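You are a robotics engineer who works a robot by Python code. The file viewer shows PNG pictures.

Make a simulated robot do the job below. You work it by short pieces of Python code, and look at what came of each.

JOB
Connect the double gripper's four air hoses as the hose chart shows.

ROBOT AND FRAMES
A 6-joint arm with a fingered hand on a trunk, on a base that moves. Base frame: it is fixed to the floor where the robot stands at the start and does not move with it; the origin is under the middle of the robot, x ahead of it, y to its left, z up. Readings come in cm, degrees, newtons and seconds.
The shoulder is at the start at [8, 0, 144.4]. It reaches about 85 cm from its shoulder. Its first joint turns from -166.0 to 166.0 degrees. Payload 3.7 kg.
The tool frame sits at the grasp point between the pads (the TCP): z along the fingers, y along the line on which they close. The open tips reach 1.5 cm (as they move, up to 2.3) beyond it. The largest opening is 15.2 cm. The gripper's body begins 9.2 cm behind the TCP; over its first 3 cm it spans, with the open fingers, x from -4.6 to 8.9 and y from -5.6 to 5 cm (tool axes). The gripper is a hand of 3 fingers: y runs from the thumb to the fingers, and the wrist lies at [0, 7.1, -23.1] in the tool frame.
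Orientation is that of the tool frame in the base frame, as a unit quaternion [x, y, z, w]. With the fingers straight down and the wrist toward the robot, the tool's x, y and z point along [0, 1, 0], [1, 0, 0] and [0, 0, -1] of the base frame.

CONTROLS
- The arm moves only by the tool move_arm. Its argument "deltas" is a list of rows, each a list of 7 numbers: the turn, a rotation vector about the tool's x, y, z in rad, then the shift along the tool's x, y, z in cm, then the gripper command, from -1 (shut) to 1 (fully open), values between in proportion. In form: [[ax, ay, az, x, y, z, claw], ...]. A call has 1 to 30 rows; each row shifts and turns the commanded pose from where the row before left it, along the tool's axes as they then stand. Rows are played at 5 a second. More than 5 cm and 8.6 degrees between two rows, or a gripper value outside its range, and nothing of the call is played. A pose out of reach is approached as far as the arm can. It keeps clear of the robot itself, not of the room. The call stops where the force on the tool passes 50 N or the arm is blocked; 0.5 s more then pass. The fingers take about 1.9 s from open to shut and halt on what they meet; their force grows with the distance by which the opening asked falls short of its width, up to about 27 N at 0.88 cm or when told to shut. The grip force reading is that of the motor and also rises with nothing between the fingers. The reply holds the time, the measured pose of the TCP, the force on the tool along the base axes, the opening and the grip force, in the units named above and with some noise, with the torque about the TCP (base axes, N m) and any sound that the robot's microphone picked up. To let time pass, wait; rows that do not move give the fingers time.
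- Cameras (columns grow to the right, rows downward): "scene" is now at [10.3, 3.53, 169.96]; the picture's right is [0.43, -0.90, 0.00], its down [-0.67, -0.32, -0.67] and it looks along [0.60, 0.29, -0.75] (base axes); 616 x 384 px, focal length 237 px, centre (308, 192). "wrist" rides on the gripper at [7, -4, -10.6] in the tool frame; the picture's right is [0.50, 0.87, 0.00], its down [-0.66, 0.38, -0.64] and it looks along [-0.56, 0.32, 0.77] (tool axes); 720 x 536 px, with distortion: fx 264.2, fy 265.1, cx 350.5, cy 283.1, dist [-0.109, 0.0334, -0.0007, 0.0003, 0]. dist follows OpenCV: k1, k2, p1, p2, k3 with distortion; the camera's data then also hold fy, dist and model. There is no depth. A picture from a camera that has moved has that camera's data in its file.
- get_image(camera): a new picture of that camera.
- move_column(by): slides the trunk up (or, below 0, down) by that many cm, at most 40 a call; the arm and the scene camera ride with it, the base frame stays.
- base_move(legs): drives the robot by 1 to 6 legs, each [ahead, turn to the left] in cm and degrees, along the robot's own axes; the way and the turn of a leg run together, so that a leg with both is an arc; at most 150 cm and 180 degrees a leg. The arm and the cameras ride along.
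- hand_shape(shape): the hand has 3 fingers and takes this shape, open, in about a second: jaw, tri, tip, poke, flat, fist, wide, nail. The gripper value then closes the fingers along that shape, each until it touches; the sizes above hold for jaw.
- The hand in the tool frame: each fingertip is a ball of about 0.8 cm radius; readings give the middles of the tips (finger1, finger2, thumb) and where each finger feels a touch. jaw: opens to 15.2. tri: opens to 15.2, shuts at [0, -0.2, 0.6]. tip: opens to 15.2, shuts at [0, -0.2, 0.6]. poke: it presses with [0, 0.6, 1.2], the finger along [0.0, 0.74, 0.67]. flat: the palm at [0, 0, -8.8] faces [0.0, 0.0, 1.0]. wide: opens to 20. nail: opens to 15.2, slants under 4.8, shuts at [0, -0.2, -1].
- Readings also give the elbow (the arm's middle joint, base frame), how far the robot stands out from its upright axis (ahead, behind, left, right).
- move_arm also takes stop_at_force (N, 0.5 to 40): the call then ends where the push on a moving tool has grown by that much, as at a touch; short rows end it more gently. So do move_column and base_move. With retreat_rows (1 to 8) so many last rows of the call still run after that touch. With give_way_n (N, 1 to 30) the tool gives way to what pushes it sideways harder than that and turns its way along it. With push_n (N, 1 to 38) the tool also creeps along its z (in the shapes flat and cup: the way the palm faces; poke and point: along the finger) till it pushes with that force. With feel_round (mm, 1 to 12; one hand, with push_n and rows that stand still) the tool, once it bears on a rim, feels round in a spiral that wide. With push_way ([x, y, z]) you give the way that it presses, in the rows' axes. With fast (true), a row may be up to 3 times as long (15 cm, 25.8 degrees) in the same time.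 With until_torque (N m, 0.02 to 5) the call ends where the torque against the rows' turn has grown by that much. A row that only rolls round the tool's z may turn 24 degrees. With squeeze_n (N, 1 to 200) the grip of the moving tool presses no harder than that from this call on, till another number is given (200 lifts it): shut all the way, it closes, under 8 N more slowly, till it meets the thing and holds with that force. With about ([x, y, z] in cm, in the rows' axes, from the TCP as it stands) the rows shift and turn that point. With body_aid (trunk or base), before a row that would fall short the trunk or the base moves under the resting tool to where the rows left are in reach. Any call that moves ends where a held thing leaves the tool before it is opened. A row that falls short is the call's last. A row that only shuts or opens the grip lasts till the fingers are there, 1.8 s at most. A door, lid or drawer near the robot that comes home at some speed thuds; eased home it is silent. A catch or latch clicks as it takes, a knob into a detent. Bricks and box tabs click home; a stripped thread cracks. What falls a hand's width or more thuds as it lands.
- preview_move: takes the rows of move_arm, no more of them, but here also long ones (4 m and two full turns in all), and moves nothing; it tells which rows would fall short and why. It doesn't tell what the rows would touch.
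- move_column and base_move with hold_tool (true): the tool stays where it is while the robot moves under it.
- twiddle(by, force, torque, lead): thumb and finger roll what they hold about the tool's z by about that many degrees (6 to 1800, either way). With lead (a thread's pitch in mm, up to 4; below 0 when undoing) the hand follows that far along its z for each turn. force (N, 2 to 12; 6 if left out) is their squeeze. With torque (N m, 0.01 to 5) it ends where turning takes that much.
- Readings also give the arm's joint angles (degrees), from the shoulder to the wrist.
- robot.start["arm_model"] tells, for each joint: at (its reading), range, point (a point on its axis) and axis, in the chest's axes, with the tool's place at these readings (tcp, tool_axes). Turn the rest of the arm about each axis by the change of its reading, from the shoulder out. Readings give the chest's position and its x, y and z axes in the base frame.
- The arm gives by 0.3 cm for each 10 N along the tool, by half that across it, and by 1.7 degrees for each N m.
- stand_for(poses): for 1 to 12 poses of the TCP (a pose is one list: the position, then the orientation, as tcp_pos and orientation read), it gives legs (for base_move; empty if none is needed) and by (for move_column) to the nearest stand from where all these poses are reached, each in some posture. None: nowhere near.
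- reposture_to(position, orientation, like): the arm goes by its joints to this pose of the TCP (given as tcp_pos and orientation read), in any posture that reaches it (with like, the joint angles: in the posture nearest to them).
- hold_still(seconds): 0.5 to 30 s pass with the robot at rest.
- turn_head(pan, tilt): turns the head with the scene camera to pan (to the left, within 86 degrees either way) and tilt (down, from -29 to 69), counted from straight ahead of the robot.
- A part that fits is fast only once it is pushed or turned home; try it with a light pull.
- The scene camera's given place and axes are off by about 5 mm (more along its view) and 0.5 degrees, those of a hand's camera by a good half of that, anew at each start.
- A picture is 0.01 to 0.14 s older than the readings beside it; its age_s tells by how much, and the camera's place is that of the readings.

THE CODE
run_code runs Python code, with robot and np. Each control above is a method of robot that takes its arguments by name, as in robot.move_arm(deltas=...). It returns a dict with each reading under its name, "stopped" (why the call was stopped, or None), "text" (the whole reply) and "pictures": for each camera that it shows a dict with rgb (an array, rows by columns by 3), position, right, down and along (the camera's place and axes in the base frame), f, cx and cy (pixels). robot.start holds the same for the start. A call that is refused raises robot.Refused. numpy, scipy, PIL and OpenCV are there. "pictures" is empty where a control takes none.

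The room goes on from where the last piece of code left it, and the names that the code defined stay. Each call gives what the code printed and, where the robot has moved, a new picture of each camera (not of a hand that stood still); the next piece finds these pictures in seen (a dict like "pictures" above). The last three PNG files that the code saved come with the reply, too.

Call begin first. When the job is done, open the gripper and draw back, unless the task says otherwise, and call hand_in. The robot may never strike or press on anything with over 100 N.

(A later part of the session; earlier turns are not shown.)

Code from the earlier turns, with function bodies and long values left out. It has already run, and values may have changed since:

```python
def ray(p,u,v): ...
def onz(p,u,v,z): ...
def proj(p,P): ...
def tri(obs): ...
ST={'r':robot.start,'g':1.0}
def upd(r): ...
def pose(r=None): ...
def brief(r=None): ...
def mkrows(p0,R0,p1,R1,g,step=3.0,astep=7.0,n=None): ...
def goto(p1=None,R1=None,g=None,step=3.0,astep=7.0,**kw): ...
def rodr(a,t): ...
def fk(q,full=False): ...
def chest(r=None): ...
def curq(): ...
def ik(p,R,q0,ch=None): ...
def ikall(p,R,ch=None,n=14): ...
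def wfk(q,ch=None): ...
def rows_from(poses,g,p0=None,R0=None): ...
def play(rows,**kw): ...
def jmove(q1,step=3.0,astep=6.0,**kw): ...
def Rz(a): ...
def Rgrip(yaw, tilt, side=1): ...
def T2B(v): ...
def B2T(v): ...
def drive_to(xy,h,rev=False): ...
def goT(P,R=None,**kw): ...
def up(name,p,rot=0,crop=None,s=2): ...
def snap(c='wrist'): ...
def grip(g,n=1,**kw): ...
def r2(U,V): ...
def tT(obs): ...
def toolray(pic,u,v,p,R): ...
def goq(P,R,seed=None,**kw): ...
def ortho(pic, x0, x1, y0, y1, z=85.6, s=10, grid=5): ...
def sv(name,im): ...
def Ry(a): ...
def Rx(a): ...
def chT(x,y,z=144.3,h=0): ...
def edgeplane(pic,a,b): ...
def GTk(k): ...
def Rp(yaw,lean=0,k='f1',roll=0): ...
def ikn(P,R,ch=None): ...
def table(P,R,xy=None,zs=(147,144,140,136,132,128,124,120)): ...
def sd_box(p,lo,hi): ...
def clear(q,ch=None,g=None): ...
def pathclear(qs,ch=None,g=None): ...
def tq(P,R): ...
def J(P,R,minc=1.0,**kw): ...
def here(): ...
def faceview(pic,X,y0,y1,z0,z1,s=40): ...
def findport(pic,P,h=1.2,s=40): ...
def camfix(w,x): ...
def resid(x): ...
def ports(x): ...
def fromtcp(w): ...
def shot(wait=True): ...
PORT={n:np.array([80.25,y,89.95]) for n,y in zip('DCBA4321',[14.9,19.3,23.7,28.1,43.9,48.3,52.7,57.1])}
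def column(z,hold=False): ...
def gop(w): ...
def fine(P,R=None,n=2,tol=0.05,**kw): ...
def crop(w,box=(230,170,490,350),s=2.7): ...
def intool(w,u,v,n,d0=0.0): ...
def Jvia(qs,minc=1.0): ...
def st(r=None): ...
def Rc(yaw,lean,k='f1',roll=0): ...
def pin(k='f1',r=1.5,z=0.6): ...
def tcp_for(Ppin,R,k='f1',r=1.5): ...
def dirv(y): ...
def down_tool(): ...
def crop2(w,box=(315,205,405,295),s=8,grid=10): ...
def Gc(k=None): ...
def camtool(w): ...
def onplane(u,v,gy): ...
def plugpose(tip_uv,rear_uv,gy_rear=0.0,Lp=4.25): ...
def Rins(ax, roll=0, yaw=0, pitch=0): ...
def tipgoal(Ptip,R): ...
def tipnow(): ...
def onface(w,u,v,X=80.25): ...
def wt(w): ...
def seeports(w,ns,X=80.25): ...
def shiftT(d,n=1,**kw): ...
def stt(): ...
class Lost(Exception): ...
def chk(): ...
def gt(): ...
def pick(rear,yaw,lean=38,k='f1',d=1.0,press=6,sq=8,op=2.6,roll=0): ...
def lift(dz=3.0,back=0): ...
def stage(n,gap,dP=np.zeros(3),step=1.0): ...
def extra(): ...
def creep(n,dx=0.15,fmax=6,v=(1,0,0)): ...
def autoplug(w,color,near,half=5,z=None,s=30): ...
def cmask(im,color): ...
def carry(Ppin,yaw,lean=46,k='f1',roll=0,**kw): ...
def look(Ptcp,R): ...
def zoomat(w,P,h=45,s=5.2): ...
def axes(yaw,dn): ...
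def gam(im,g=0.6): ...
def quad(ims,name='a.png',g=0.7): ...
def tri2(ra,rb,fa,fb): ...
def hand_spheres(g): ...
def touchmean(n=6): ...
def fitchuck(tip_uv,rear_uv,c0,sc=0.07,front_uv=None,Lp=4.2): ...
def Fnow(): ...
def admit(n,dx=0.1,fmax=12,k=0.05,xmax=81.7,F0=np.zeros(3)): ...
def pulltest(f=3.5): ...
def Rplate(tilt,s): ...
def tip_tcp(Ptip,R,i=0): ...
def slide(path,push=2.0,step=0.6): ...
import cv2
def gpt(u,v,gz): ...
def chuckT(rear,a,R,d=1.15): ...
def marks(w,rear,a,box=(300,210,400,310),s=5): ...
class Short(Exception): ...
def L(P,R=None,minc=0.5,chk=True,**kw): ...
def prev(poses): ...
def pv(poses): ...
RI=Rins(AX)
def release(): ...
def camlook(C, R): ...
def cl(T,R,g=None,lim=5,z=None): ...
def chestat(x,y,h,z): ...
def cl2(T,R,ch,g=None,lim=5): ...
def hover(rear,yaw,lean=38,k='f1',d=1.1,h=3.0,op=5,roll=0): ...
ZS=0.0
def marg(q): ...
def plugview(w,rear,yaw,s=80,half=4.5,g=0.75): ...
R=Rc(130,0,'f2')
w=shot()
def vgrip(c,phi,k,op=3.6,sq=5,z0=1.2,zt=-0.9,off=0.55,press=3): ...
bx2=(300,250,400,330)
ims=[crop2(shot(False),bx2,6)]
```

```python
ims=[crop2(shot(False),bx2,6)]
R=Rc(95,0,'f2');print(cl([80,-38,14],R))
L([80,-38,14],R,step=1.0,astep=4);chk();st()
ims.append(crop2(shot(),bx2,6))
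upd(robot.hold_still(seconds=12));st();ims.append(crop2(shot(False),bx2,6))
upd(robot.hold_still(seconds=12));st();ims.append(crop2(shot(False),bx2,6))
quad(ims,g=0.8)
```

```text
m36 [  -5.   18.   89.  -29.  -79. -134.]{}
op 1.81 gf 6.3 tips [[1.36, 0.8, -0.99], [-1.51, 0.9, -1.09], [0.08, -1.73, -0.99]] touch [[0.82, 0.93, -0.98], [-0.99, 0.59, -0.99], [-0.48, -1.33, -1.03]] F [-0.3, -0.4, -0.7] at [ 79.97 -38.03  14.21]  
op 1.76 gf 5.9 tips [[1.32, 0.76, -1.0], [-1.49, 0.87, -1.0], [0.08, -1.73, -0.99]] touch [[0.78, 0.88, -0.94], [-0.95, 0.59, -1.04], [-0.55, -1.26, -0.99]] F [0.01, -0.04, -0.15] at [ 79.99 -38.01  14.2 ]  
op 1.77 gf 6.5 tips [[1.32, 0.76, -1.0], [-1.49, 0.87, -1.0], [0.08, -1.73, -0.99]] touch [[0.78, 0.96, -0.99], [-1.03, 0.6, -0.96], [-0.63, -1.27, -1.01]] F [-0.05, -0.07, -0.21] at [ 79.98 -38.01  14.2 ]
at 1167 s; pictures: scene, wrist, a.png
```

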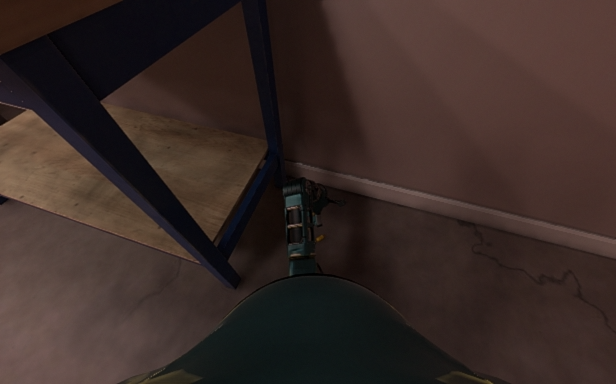

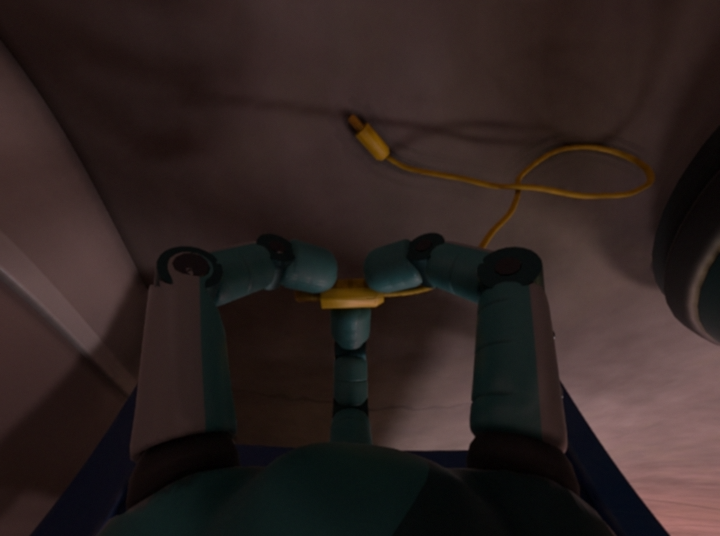

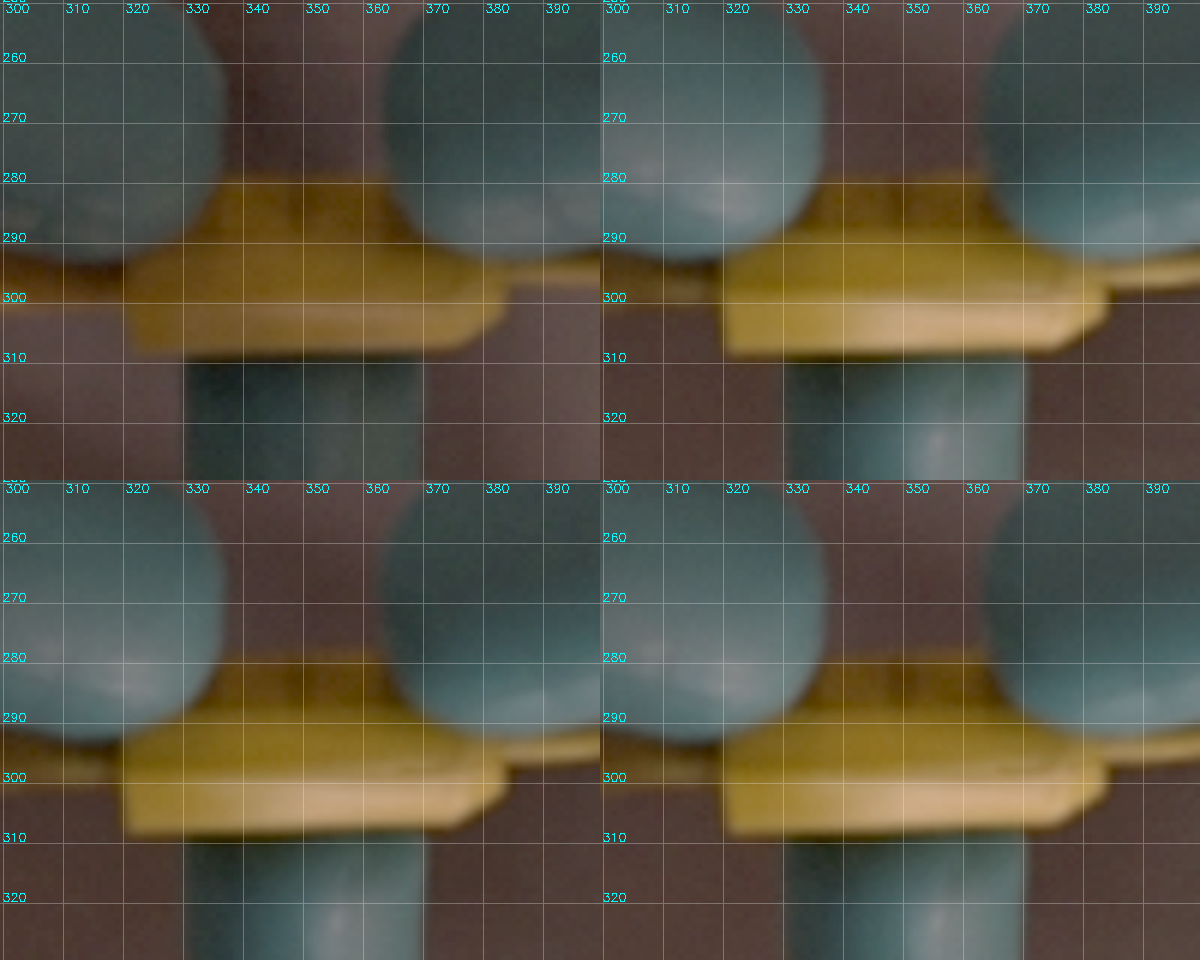

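```python
L([77,-42,16],Rc(90,0,'f2',-10),step=1.0);chk()
ims=[]
for z in (90,110,130,147):
    column(z);chk();st();ims.append(cv2.resize(shot()['rgb'],None,fx=0.8,fy=0.8))
quad(ims,g=0.6);print(here())
```

```text
op 1.8 gf 6.7 tips [[1.32, 0.76, -1.0], [-1.49, 0.87, -1.0], [-0.03, -1.73, -1.14]] touch [[0.74, 0.89, -1.02], [-0.99, 0.61, -1.05], [-0.63, -1.29, -1.11]] F [-0.5, 0.5, 0.3] at [ 76.85 -42.07  41.73]  
op 1.83 gf 6.4 tips [[1.32, 0.76, -1.0], [-1.49, 0.87, -1.0], [0.03, -1.67, -1.01]] touch [[0.83, 0.86, -0.92], [-1.02, 0.56, -0.96], [-0.61, -1.28, -1.04]] F [-0.5, -0.2, -0.1] at [ 76.88 -42.07  61.56]  
op 1.81 gf 6.5 tips [[1.32, 0.76, -1.0], [-1.49, 0.87, -1.0], [0.03, -1.67, -1.01]] touch [[0.81, 0.89, -0.96], [-1.0, 0.64, -0.99], [-0.61, -1.26, -1.05]] F [-0.8, -0.5, -0.4] at [ 76.88 -41.9   81.78]  
op 1.81 gf 6.8 tips [[1.32, 0.76, -1.0], [-1.49, 0.87, -1.0], [0.03, -1.67, -1.01]] touch [[0.77, 0.92, -1.01], [-0.95, 0.63, -0.94], [-0.57, -1.3, -0.98]] F [-0.3, 0.9, -0.2] at [ 76.93 -41.96  98.8 ]  
[ 76.98 -41.96  98.86]
at 1187 s; pictures: scene, wrist, a.png
```

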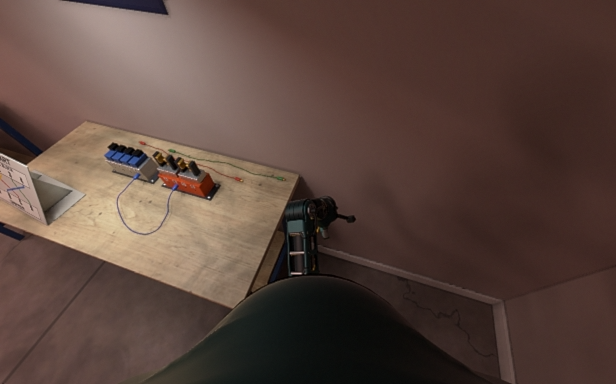

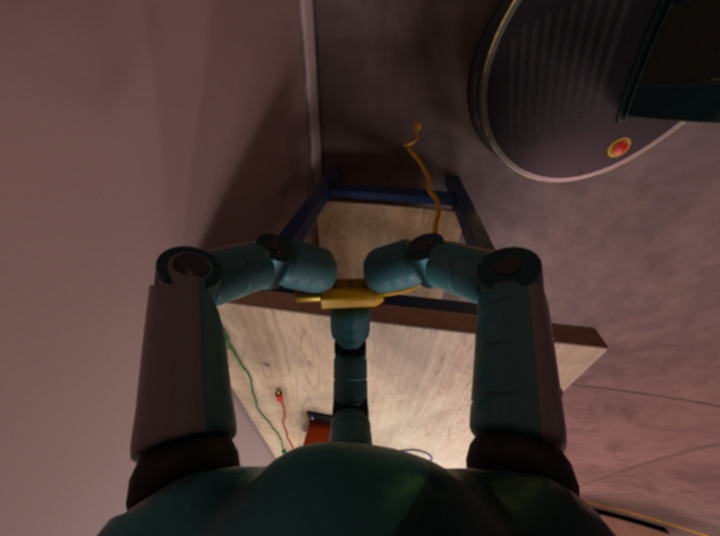

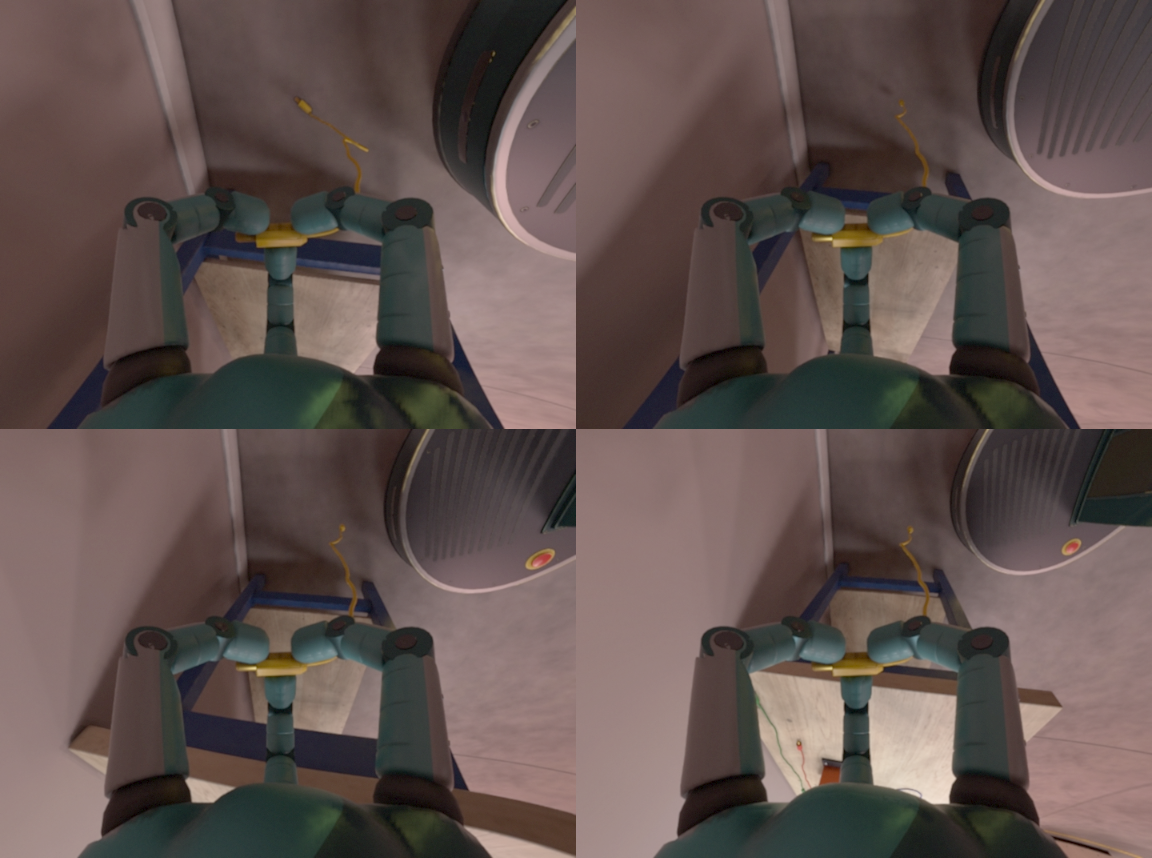

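```python
drive_to(T2B([17,2,0]),9.2-52,rev=True);chk();st()
print(here(),curq())
lane=[([60,-36,97],50),([55,-20,93],70),([53,0,92],95),([52,22,92],130),([52,43,91],150),([61,44,93],120),([68,32,93],70),([69,8,91],25),([67,-15,89],0),([67,-27,86],0)]
for P,ph in lane: print(P,ph,cl(P,Rc(ph,0,'f2')))
```

```text
[[0, -95.67093860890583], [-56.31759440757273, 0], [0, 25.570938608905806]] stopped in leg 2: the robot was blocked (the scanner: something stands in the base's way); the commanded pose is now the measured one [29.04, -26.66, -67.9] [ 24.4  -30.96   0.  ]
op 1.8 gf 7.3 tips [[1.32, 0.76, -1.0], [-1.49, 0.87, -1.0], [0.03, -1.67, -1.01]] touch [[0.82, 0.75, -1.0], [-1.03, 0.59, -1.03], [-0.6, -1.28, -1.04]] F [0.3, 0.2, -0.6] at [ 30.72 -79.76  98.81] stopped in leg 2: the robot was blocked (the scanner: something stands in the base's way); the commanded pose is now the measured one 
[ 30.72 -79.76  98.81] [  -3.9    5.9  107.1  -34.8  -77.9 -129.5]
[60, -36, 97] 50 m10 [ -95.    7.  105.  -42. -105. -106.]{}
[55, -20, 93] 70 m8 [-123.    8.   94.  -41. -103.  -94.]{}
[53, 0, 92] 95 m-16 [-141.   32.   55.  -40.  -87.  -89.]{}
[52, 22, 92] 130 far
[52, 43, 91] 150 far
[61, 44, 93] 120 far
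[68, 32, 93] 70 far
[69, 8, 91] 25 far
[67, -15, 89] 0 far
[67, -27, 86] 0 far
at 1199 s; pictures: scene, wrist
```

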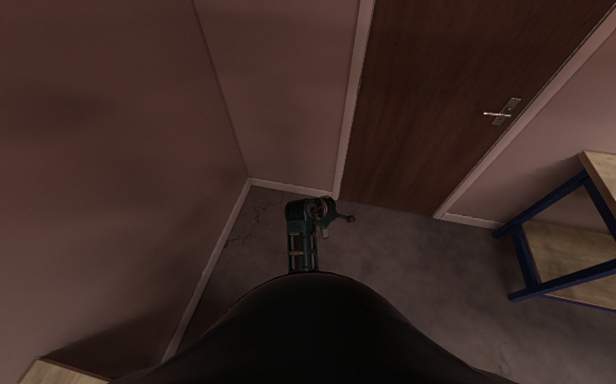

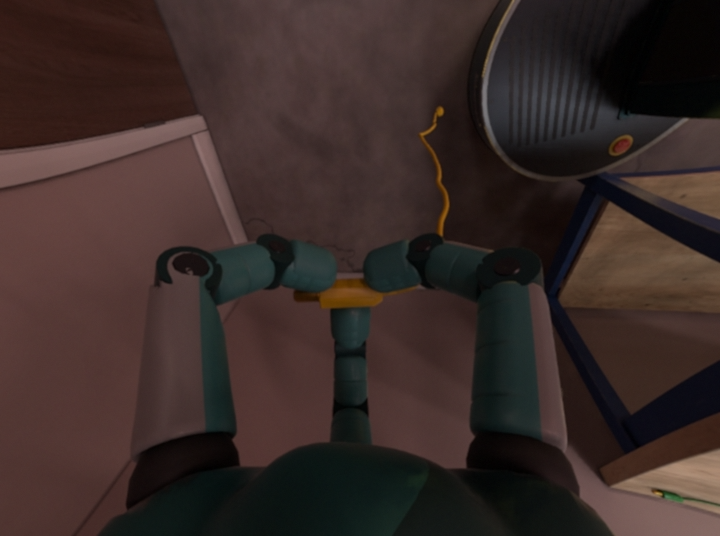

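```python
r=upd(robot.base_move(legs=[[6,0]]));print(r['stopped'])
drive_to(T2B([11,-22,0]),9.2-85,rev=True);chk()
drive_to(T2B([10,9,0]),9.2-50,rev=True);chk()
r=upd(robot.base_move(legs=[[10,0]]));print(r['stopped'],B2T(list(r['robot x, y, heading'][:2])+[0]),r['robot x, y, heading'][2]-9.2);chk()
print(here(),curq())
for P,ph in lane: print(P,ph,cl(P,Rc(ph,0,'f2')),table(P,Rc(ph,0,'f2'),zs=(140,132)))
```

```text
None
[[0, 32.450663663287514], [-21.12434895597549, 0], [0, -40.05066366328748]] None [13.79, -20.35, -75.9] [ 10.36 -22.29   0.  ]
[[0, -4.242669759755245], [-31.295044077114664, 0], [0, 39.34266975975521]] None [8.73, 10.34, -40.6] [10.27  8.81  0.  ]
None [16.7   1.12  0.  ] -50.2
[ 44.61 -38.94  98.83] [  -3.9    5.9  107.   -34.8  -77.9 -129.5]
[60, -36, 97] 50 m29 [ -16.   24.   79.  -24.  -71. -143.]{} 140:24(e90) 132:18(e98)
[55, -20, 93] 70 m24 [ -32.    1.  103.  -21.  -70. -147.]{} 140:19(e115) 132:13(e126)
[53, 0, 92] 95 m17 [ -68.   -6.  108.  -27.  -73. -136.]{} 140:18(e121) 132:11(e133)
[52, 22, 92] 130 m14 [ -98.    9.   91.  -25.  -68. -140.]{} 140:14(e105) 132:13(e115)
[52, 43, 91] 150 m-3 [-111.   48.   21.  -33.  -38. -128.]{'table': 4.5} 140:-1(e54) 132:-1(e69)
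[61, 44, 93] 120 far 140:- 132:-
[68, 32, 93] 70 far 140:- 132:-
[69, 8, 91] 25 far 140:8(e47) 132:-6(e63)
[67, -15, 89] 0 m22 [-45.  44.  24. -35. -88. -57.]{'table': 2.5} 140:7(e56) 132:-6(e72)
[67, -27, 86] 0 far 140:28(e30) 132:11(e57)
at 1217 s; pictures: scene, wrist
```

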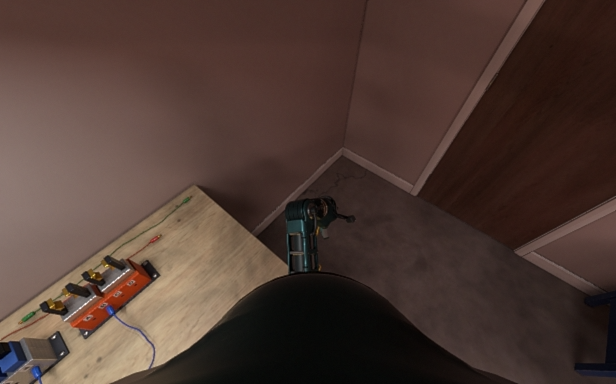

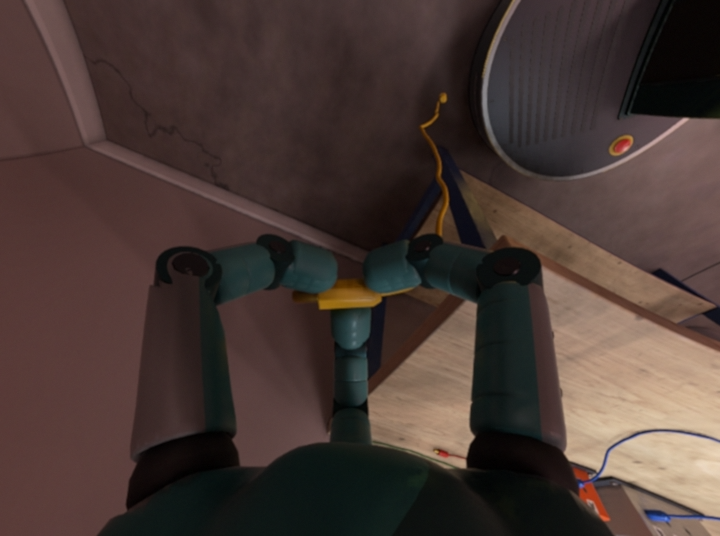

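```python
L([59,-36,98],Rc(45,0,'f2',-10),step=1.5,astep=4);chk()
r=upd(robot.base_move(legs=[[0,70],[2.3,0]],hold_tool=True));print(r['stopped'],B2T(list(r['robot x, y, heading'][:2])+[0]),r['robot x, y, heading'][2]-9.2);chk();st()
lane=[([57,-25,95],65,-10),([54,-8,92],85,-10),([53,10,92],110,-10),([52,28,92],135,-15),([52,43,91],145,-20),([60,44,93],110,-20),([66,32,93],70,-15),([67,8,91],25,0),([66,-15,89],0,0),([66,-27,86],0,0)]
for P,ph,ro in lane: print(P,ph,cl(P,Rc(ph,0,'f2',ro)),table(P,Rc(ph,0,'f2',ro),zs=(140,132)))
```

```text
None [18.4   1.92  0.  ] 19.900000000000002
op 1.8 gf 7.5 tips [[1.47, 0.78, -1.12], [-1.51, 0.93, -1.11], [0.0, -1.66, -1.14]] touch [[0.8, 0.83, -1.07], [-1.0, 0.43, -1.18], [-0.49, -1.27, -1.01]] F [-0.4, 0.2, -0.7] at [ 59.07 -36.13  98.08]  
[57, -25, 95] 65 m6 [  64.    4.  101.   -6.  -56. -166.]{} 140:4(e113) 132:3(e123)
[54, -8, 92] 85 m6 [  45.  -17.  115.   -5.  -50. -166.]{} 140:4(e129) 132:2(e143)
[53, 10, 92] 110 m-2 [   2.  -22.  119.  -22.  -52. -144.]{} 140:-1(e133) 132:-0(e147)
[52, 28, 92] 135 m10 [ -29.  -12.  109.  -29.  -51. -134.]{} 140:12(e123) 132:11(e136)
[52, 43, 91] 145 m26 [ -43.    5.   87.  -38.  -44. -122.]{'table': 4.3} 140:26(e101) 132:30(e114)
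[60, 44, 93] 110 m41 [-42.  23.  65. -56. -68. -90.]{} 140:38(e81) 132:28(e93)
[66, 32, 93] 70 m25 [-29.  29.  57. -53. -90. -76.]{} 140:16(e73) 132:7(e86)
[67, 8, 91] 25 m12 [   6.   23.   69.  -39. -103.  -76.]{'table': 4.5} 140:0(e84) 132:-11(e95)
[66, -15, 89] 0 m23 [ 38.  30.  53. -39. -92. -75.]{'table': 2.5} 140:10(e71) 132:-2(e85)
[66, -27, 86] 0 far 140:32(e41) 132:17(e63)
at 1235 s; pictures: scene, wrist
```

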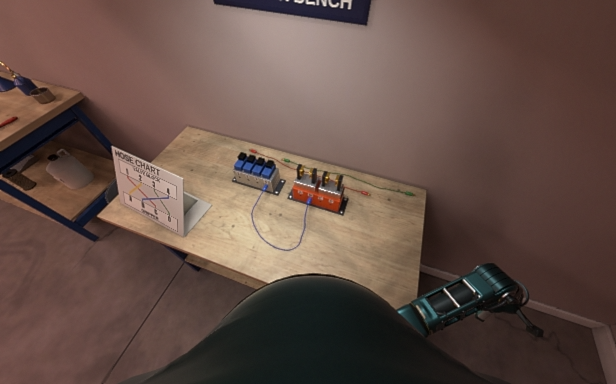

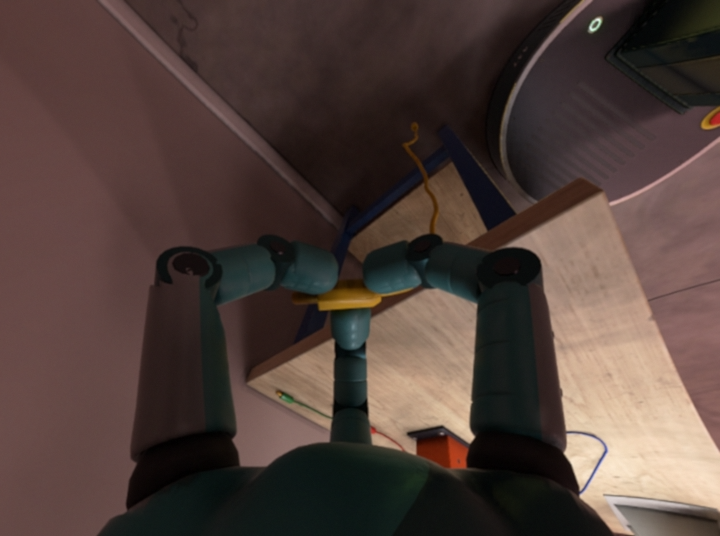

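```python
lane=[([62,-25,95],58,-10),([60,-8,92],78,-10),([58,10,92],100,-10),([55,28,92],130,-15),([53,43,91],145,-20)]
print(pv([(P,Rc(ph,0,'f2',ro)) for P,ph,ro in lane]))
ims=[]
for P,ph,ro in lane:
    L(P,Rc(ph,0,'f2',ro),step=1.2,astep=4);chk();st();ims.append(cv2.resize(shot(False)['rgb'],None,fx=0.8,fy=0.8))
quad(ims[1:])
s=snap('scene');sv('b.png',gam(ortho(s,40,107,-35,65,z=85.4,s=11,grid=5),0.8))
```

```text
OK
op 1.76 gf 7.5 tips [[1.33, 0.81, -1.01], [-1.51, 0.93, -1.11], [0.0, -1.66, -1.14]] touch [[0.84, 0.81, -1.01], [-1.0, 0.54, -1.09], [-0.51, -1.25, -1.14]] F [0.8, 0.1, 0.2] at [ 61.86 -24.75  94.93]  
op 1.77 gf 7.7 tips [[1.43, 0.87, -1.07], [-1.51, 0.93, -1.11], [0.0, -1.66, -1.14]] touch [[0.78, 0.75, -1.14], [-1.02, 0.5, -1.08], [-0.51, -1.3, -1.1]] F [0.0, -0.7, 0.0] at [59.96 -8.28 92.  ]  
op 1.77 gf 6.0 tips [[1.43, 0.87, -1.07], [-1.51, 0.93, -1.11], [0.0, -1.66, -1.14]] touch [[0.75, 0.82, -1.05], [-0.99, 0.6, -1.11], [-0.5, -1.39, -1.09]] F [0.1, -0.2, 0.3] at [58.16 10.07 92.03]  
op 1.79 gf 5.9 tips [[1.43, 0.87, -1.07], [-1.49, 0.85, -1.08], [0.0, -1.66, -1.14]] touch [[0.78, 0.87, -1.03], [-1.01, 0.54, -1.07], [-0.52, -1.37, -1.12]] F [0.7, -0.3, -0.2] at [55.05 27.88 91.88]  
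op 1.82 gf 6.7 tips [[1.43, 0.87, -1.07], [-1.49, 0.85, -1.08], [0.0, -1.66, -1.14]] touch [[0.75, 0.81, -1.02], [-1.06, 0.55, -1.05], [-0.51, -1.36, -1.11]] F [0.6, 0.4, 0.6] at [53.01 43.23 91.05]
at 1257 s; pictures: scene, wrist, a.png, b.png
```

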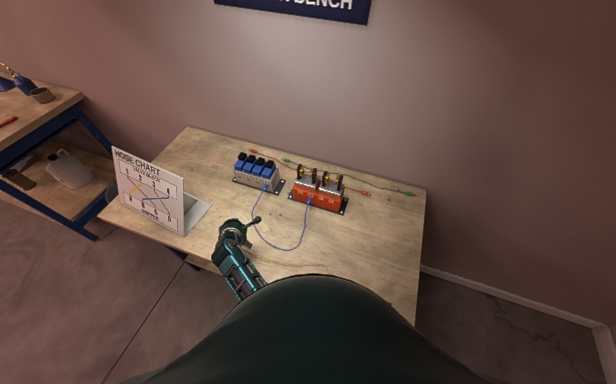

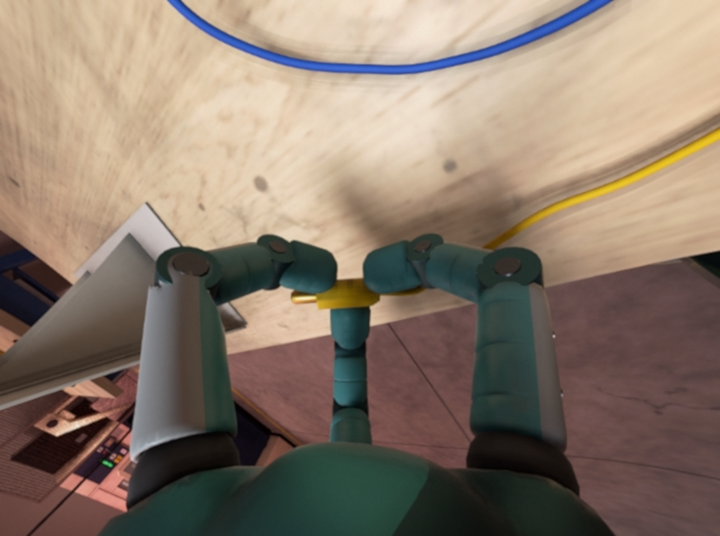

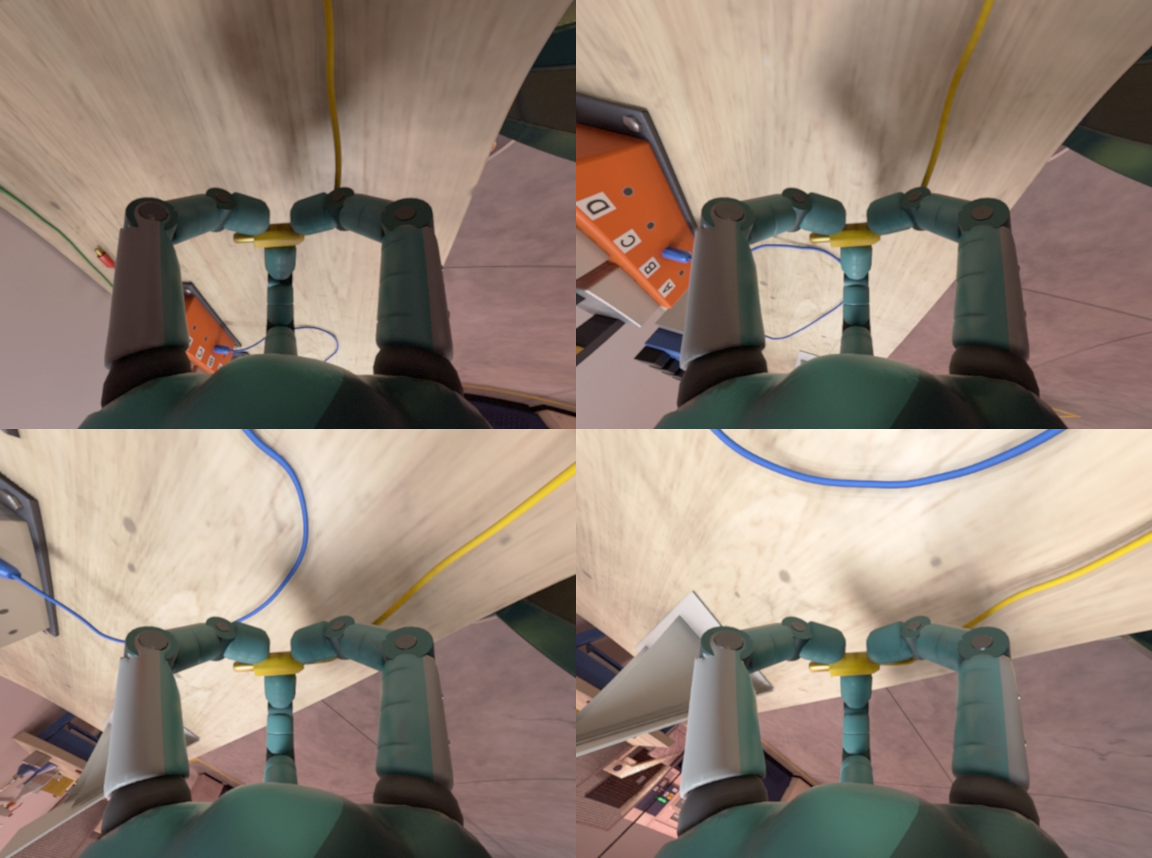

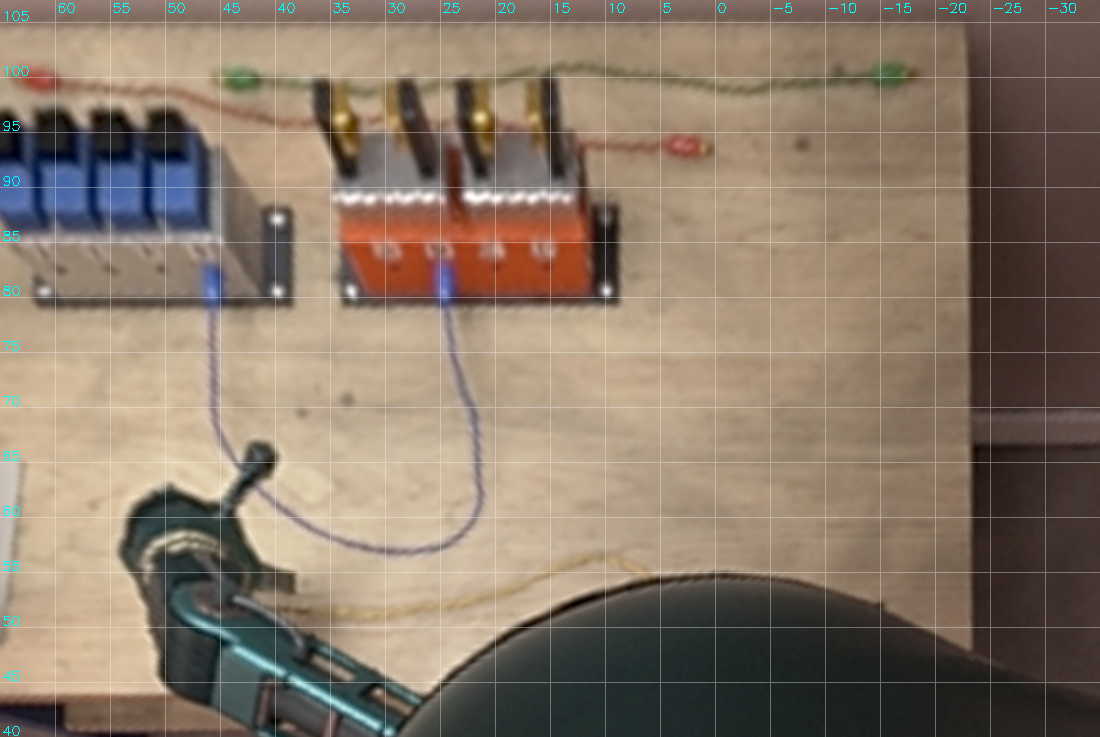

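```python
lane=[([60,44,93],110,-20),([66,32,93],70,-15),([67,8,91],28,-5),([66,-12,89],2,0)]
print(pv([(P,Rc(ph,0,'f2',ro)) for P,ph,ro in lane]))
for P,ph,ro in lane:
    L(P,Rc(ph,0,'f2',ro),step=1.2,astep=4);chk();st()
upd(robot.turn_head(pan=-35,tilt=55))
s=snap('scene');sv('b.png',gam(ortho(s,40,107,-35,65,z=85.4,s=11,grid=5),0.8))
```

```text
OK
op 1.82 gf 7.0 tips [[1.43, 0.87, -1.07], [-1.49, 0.85, -1.08], [0.0, -1.66, -1.14]] touch [[0.77, 0.86, -1.13], [-1.02, 0.53, -1.11], [-0.51, -1.33, -1.12]] F [0.1, 1.2, -0.9] at [60.02 43.98 93.05]  
op 1.82 gf 7.5 tips [[1.43, 0.87, -1.07], [-1.49, 0.85, -1.08], [0.0, -1.66, -1.14]] touch [[0.77, 0.82, -1.12], [-0.95, 0.52, -1.1], [-0.55, -1.24, -1.1]] F [-0.2, -0.3, 0.0] at [66.17 31.92 93.01]  
op 1.78 gf 8.1 tips [[1.43, 0.87, -1.07], [-1.49, 0.85, -1.08], [0.0, -1.66, -1.14]] touch [[0.78, 0.84, -1.09], [-0.94, 0.51, -1.06], [-0.59, -1.27, -1.1]] F [-0.2, 0.8, 0.3] at [66.82  7.96 90.86]  
op 1.76 gf 8.2 tips [[1.29, 0.78, -1.07], [-1.49, 0.85, -1.08], [0.0, -1.66, -1.14]] touch [[0.71, 0.78, -1.09], [-1.02, 0.49, -1.03], [-0.45, -1.31, -1.16]] F [0.9, 0.7, 0.0] at [ 66.08 -12.    89.05]
at 1272 s; pictures: scene, wrist, b.png
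```

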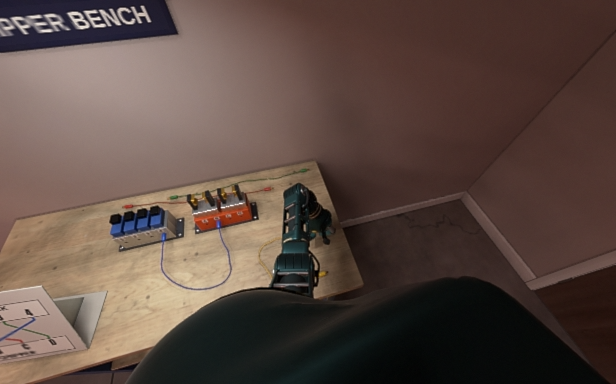

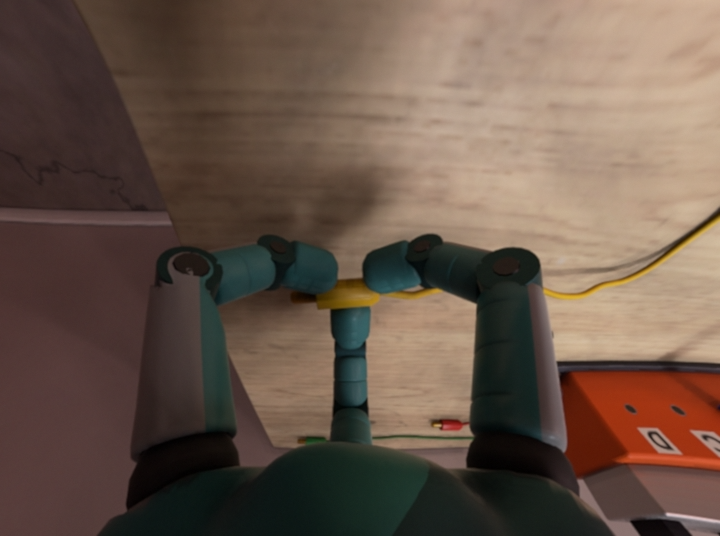

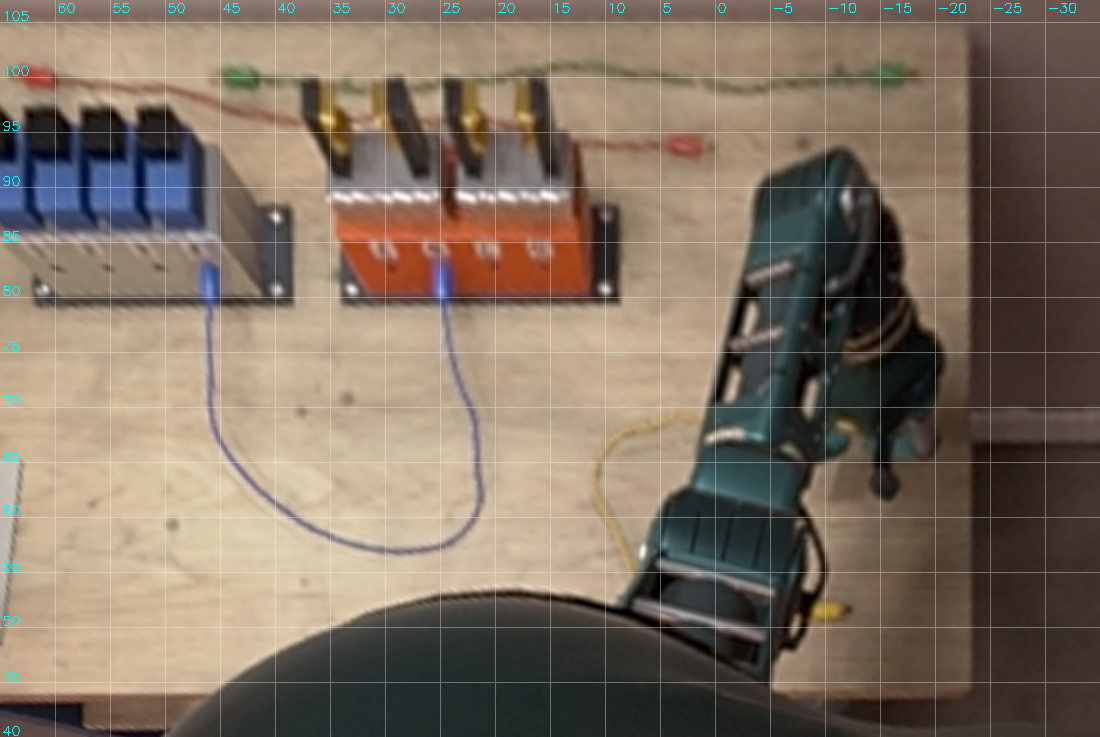

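```python
r=upd(robot.base_move(legs=[[0,-110],[11,0],[0,85]],hold_tool=True));print(r['stopped'],B2T(list(r['robot x, y, heading'][:2])+[0]),r['robot x, y, heading'][2]-9.2);chk();st()
def nailT(c,R,k='f2'):
    # TCP that puts the nail-held sleeve's middle at c
    d={'f1':np.array([np.sqrt(3)/2,.5,0]),'th':np.array([0,-1.,0]),'f2':np.array([-np.sqrt(3)/2,.5,0])}[k]
    return np.array(c,float)-B2T(R@(0.4*d+[0,0,-1.0]))
for c,ro in [([65,-22,87.5],5),([65,-27.6,85.0],25),([65,-27.3,84.2],35)]:
    R=Rc(0,0,'f2',ro);print(c,cl(nailT(c,R),R),table(nailT(c,R),R))
for P,y,l in [([65,-27,84],-90,15),([65,-27,82],-90,0),([65,-15,95],-60,30)]:
    print(P,table(P,Rc(y,l)))
T=tipgoal(PORT['A']+[1.25,0,0],RI);print(table(T,RI))
```

```text
None [18.69  1.76  0.  ] -73.1
op 1.75 gf 7.9 tips [[1.3, 0.83, -1.13], [-1.49, 0.85, -1.08], [0.0, -1.66, -1.14]] touch [[0.78, 0.82, -1.09], [-0.94, 0.43, -1.07], [-0.5, -1.31, -1.09]] F [-0.8, -1.0, 0.0] at [ 65.95 -12.79  89.08]  
[65, -22, 87.5] far 147:- 144:25(e38) 140:15(e53) 136:8(e63) 132:1(e71) 128:-5(e77) 124:-10(e81) 120:-15(e84)
[65, -27.6, 85.0] far 147:- 144:- 140:- 136:- 132:15(e41) 128:6(e52) 124:-2(e59) 120:-8(e64)
[65, -27.3, 84.2] far 147:- 144:- 140:- 136:- 132:- 128:12(e34) 124:2(e46) 120:-5(e53)
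[65, -27, 84] 147:41(e48) 144:39(e59) 140:38(e70) 136:38(e79) 132:34(e87) 128:27(e92) 124:19(e97) 120:13(e101)
[65, -27, 82] 147:- 144:32(e34) 140:47(e53) 136:40(e65) 132:33(e74) 128:26(e81) 124:20(e86) 120:14(e91)
[65, -15, 95] 147:24(e95) 144:24(e101) 140:25(e107) 136:20(e113) 132:12(e117) 128:4(e121) 124:-4(e123) 120:-11(e124)
147:- 144:- 140:- 136:3(e45) 132:4(e60) 128:4(e70) 124:4(e79) 120:4(e85)
at 1287 s; pictures: scene, wrist
```

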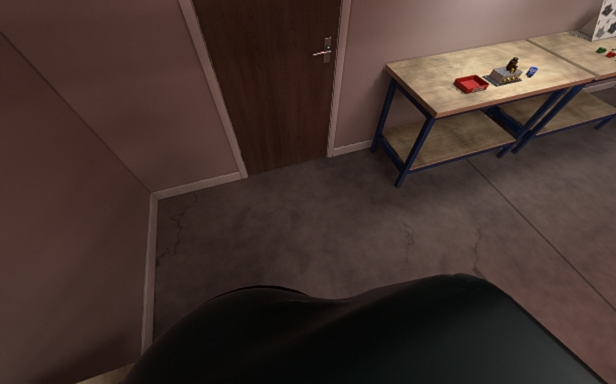

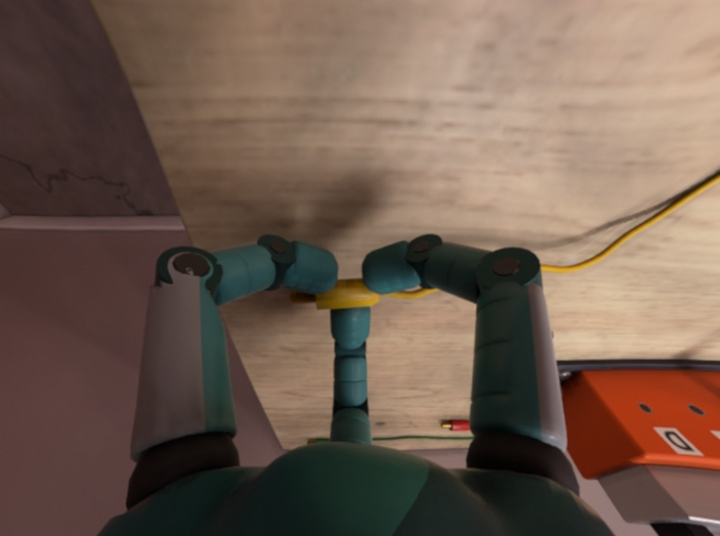

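```python
print(ST['r']['text'].split('\n')[-3:])
column(139,hold=True);chk()
r=upd(robot.base_move(legs=[[0,-17],[10,0],[0,75]],hold_tool=True));print(r['stopped'],B2T(list(r['robot x, y, heading'][:2])+[0]),r['robot x, y, heading'][2]-9.2);chk();st()
for c,ro in [([64,-22,87.5],5),([64,-27.6,85.0],25),([64,-27.3,84.2],35)]:
    R=Rc(0,0,'f2',ro);print(c,cl(nailT(c,R),R),table(nailT(c,R),R))
for P,y,l in [([64,-27,84],-90,15),([64,-27,82],-90,0),([65,-15,95],-60,30)]:
    print(P,table(P,Rc(y,l)))
T=tipgoal(PORT['A']+[1.25,0,0],RI);print(table(T,RI))
```

```text
['head pan, tilt: [-35.0, 54.9]', 'stops so far: 1', 'cut short: leg 1']
None [19.06 -7.99  0.  ] -85.4
op 1.8 gf 7.7 tips [[1.3, 0.83, -1.13], [-1.49, 0.85, -1.08], [0.0, -1.66, -1.14]] touch [[0.7, 0.79, -1.1], [-0.99, 0.52, -1.14], [-0.54, -1.32, -1.13]] F [0.0, -0.2, 0.2] at [ 65.87 -12.83  89.04]  
[64, -22, 87.5] m5 [ -83.   33.   60.  -32. -110.  -69.]{'table': -0.1, 'apron': 3.8} 147:23(e26) 144:16(e44) 140:7(e58) 136:-1(e67) 132:-7(e74) 128:-13(e80) 124:-18(e84) 120:-23(e87)
[64, -27.6, 85.0] m20 [-67.  41.  39. -16. -95. -81.]{'table': 1.8} 147:- 144:- 140:23(e35) 136:11(e51) 132:2(e61) 128:-5(e68) 124:-12(e74) 120:-18(e78)
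[64, -27.3, 84.2] far 147:- 144:- 140:- 136:18(e36) 132:6(e51) 128:-2(e60) 124:-10(e67) 120:-17(e72)
[64, -27, 84] 147:25(e60) 144:24(e69) 140:24(e79) 136:24(e87) 132:25(e94) 128:25(e100) 124:20(e105) 120:12(e109)
[64, -27, 82] 147:32(e43) 144:30(e56) 140:29(e69) 136:29(e78) 132:29(e86) 128:28(e93) 124:22(e98) 120:15(e102)
[65, -15, 95] 147:15(e92) 144:15(e97) 140:15(e104) 136:15(e109) 132:15(e114) 128:8(e117) 124:0(e119) 120:-7(e121)
147:- 144:- 140:- 136:- 132:- 128:-19(e27) 124:-17(e46) 120:-17(e56)
at 1295 s; pictures: scene, wrist
```

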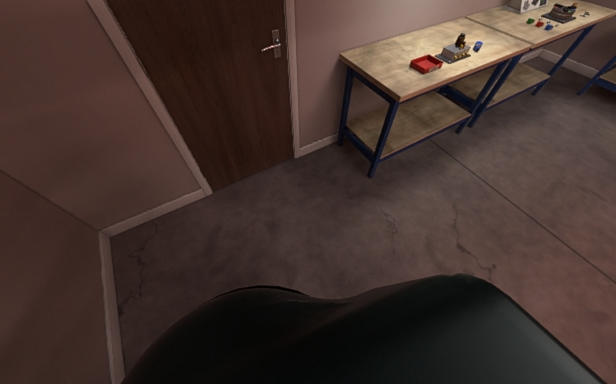

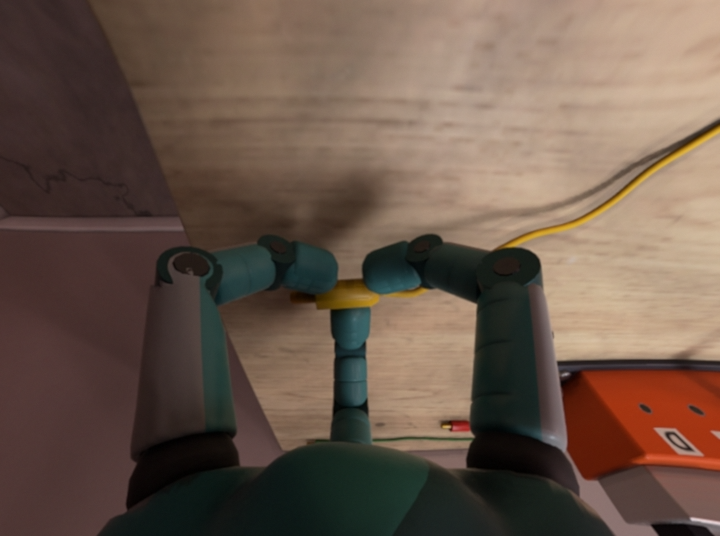

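```python
print(curq())
column(146,hold=True);chk()
r=upd(robot.base_move(legs=[[0,75]],hold_tool=True));print(r['stopped'],B2T(list(r['robot x, y, heading'][:2])+[0]),r['robot x, y, heading'][2]-9.2);chk();st()
print(curq())
for c,ro in [([64,-22,88],5),([64,-27.6,85.0],25),([64,-27.3,84.2],35)]:
    R=Rc(0,0,'f2',ro);print(c,cl(nailT(c,R),R),table(nailT(c,R),R))
for P,y,l in [([64,-27,84],-90,15),([64,-27,82],-90,0),([65,-15,95],-60,30)]:
    print(P,table(P,Rc(y,l)))
T=tipgoal(PORT['A']+[1.25,0,0],RI);print(table(T,RI))
```

```text
[ -96.1   40.2   50.2  -32.9 -114.7  -58. ]
None [18.53 -8.45  0.  ] -9.0
op 1.73 gf 8.8 tips [[1.3, 0.83, -1.13], [-1.4, 0.77, -1.04], [0.0, -1.66, -1.14]] touch [[0.76, 0.77, -1.17], [-1.0, 0.54, -1.09], [-0.48, -1.16, -1.08]] F [-0.5, 0.0, 0.4] at [ 65.91 -11.76  88.84]  
[ -14.3   23.2   68.6  -35.5 -112.1  -65.1]
[64, -22, 88] m12 [   3.   20.   70.  -34. -103.  -77.]{'table': 0.4, 'apron': 4.3} 147:17(e63) 144:11(e71) 140:4(e80) 136:-3(e88) 132:-9(e94) 128:-14(e99) 124:-19(e103) 120:-24(e106)
[64, -27.6, 85.0] m29 [ 20.  34.  39. -18. -86. -89.]{'table': 1.8} 147:16(e18) 144:27(e43) 140:16(e58) 136:7(e68) 132:-1(e76) 128:-8(e82) 124:-15(e87) 120:-21(e91)
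[64, -27.3, 84.2] far 147:- 144:- 140:21(e42) 136:10(e56) 132:1(e66) 128:-7(e73) 124:-14(e79) 120:-21(e83)
[64, -27, 84] 147:34(e73) 144:33(e81) 140:32(e91) 136:33(e98) 132:28(e105) 128:20(e111) 124:12(e116) 120:5(e120)
[64, -27, 82] 147:41(e57) 144:39(e67) 140:37(e78) 136:33(e87) 132:26(e95) 128:19(e101) 124:13(e106) 120:6(e111)
[65, -15, 95] 147:22(e107) 144:23(e113) 140:26(e120) 136:17(e125) 132:8(e130) 128:-1(e134) 124:-10(e137) 120:-19(e138)
147:- 144:- 140:-5(e32) 136:36(e53) 132:35(e66) 128:35(e76) 124:35(e84) 120:36(e90)
at 1309 s; pictures: scene, wrist
```

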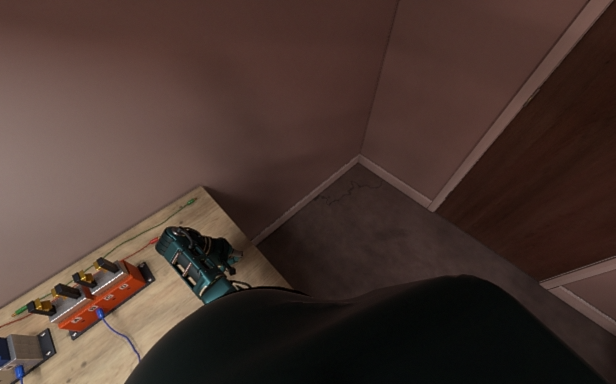

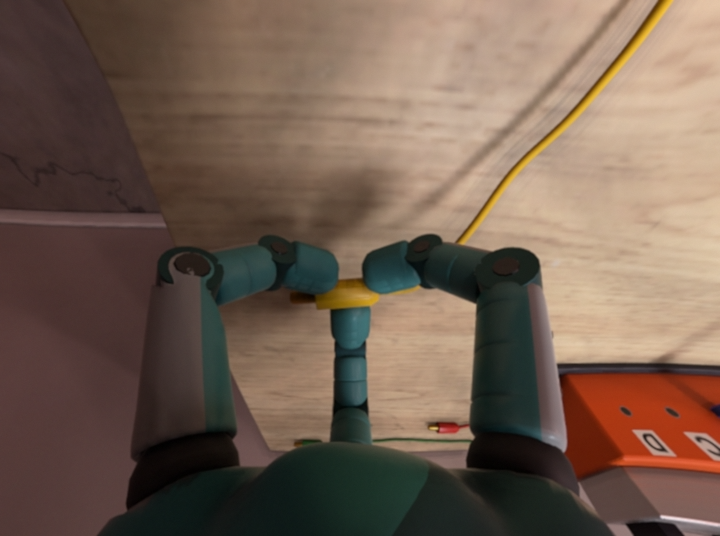

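```python
upd(robot.turn_head(pan=10,tilt=60))
s=snap('scene');sv('b.png',gam(ortho(s,40,107,-35,45,z=85.4,s=11,grid=5),0.8))
w=shot();sv('a.png',gam(ortho(wt(w),40,85,-35,25,z=85.4,s=14,grid=5),0.8))
```

```text
at 1311 s; pictures: scene, wrist, b.png, a.png
```

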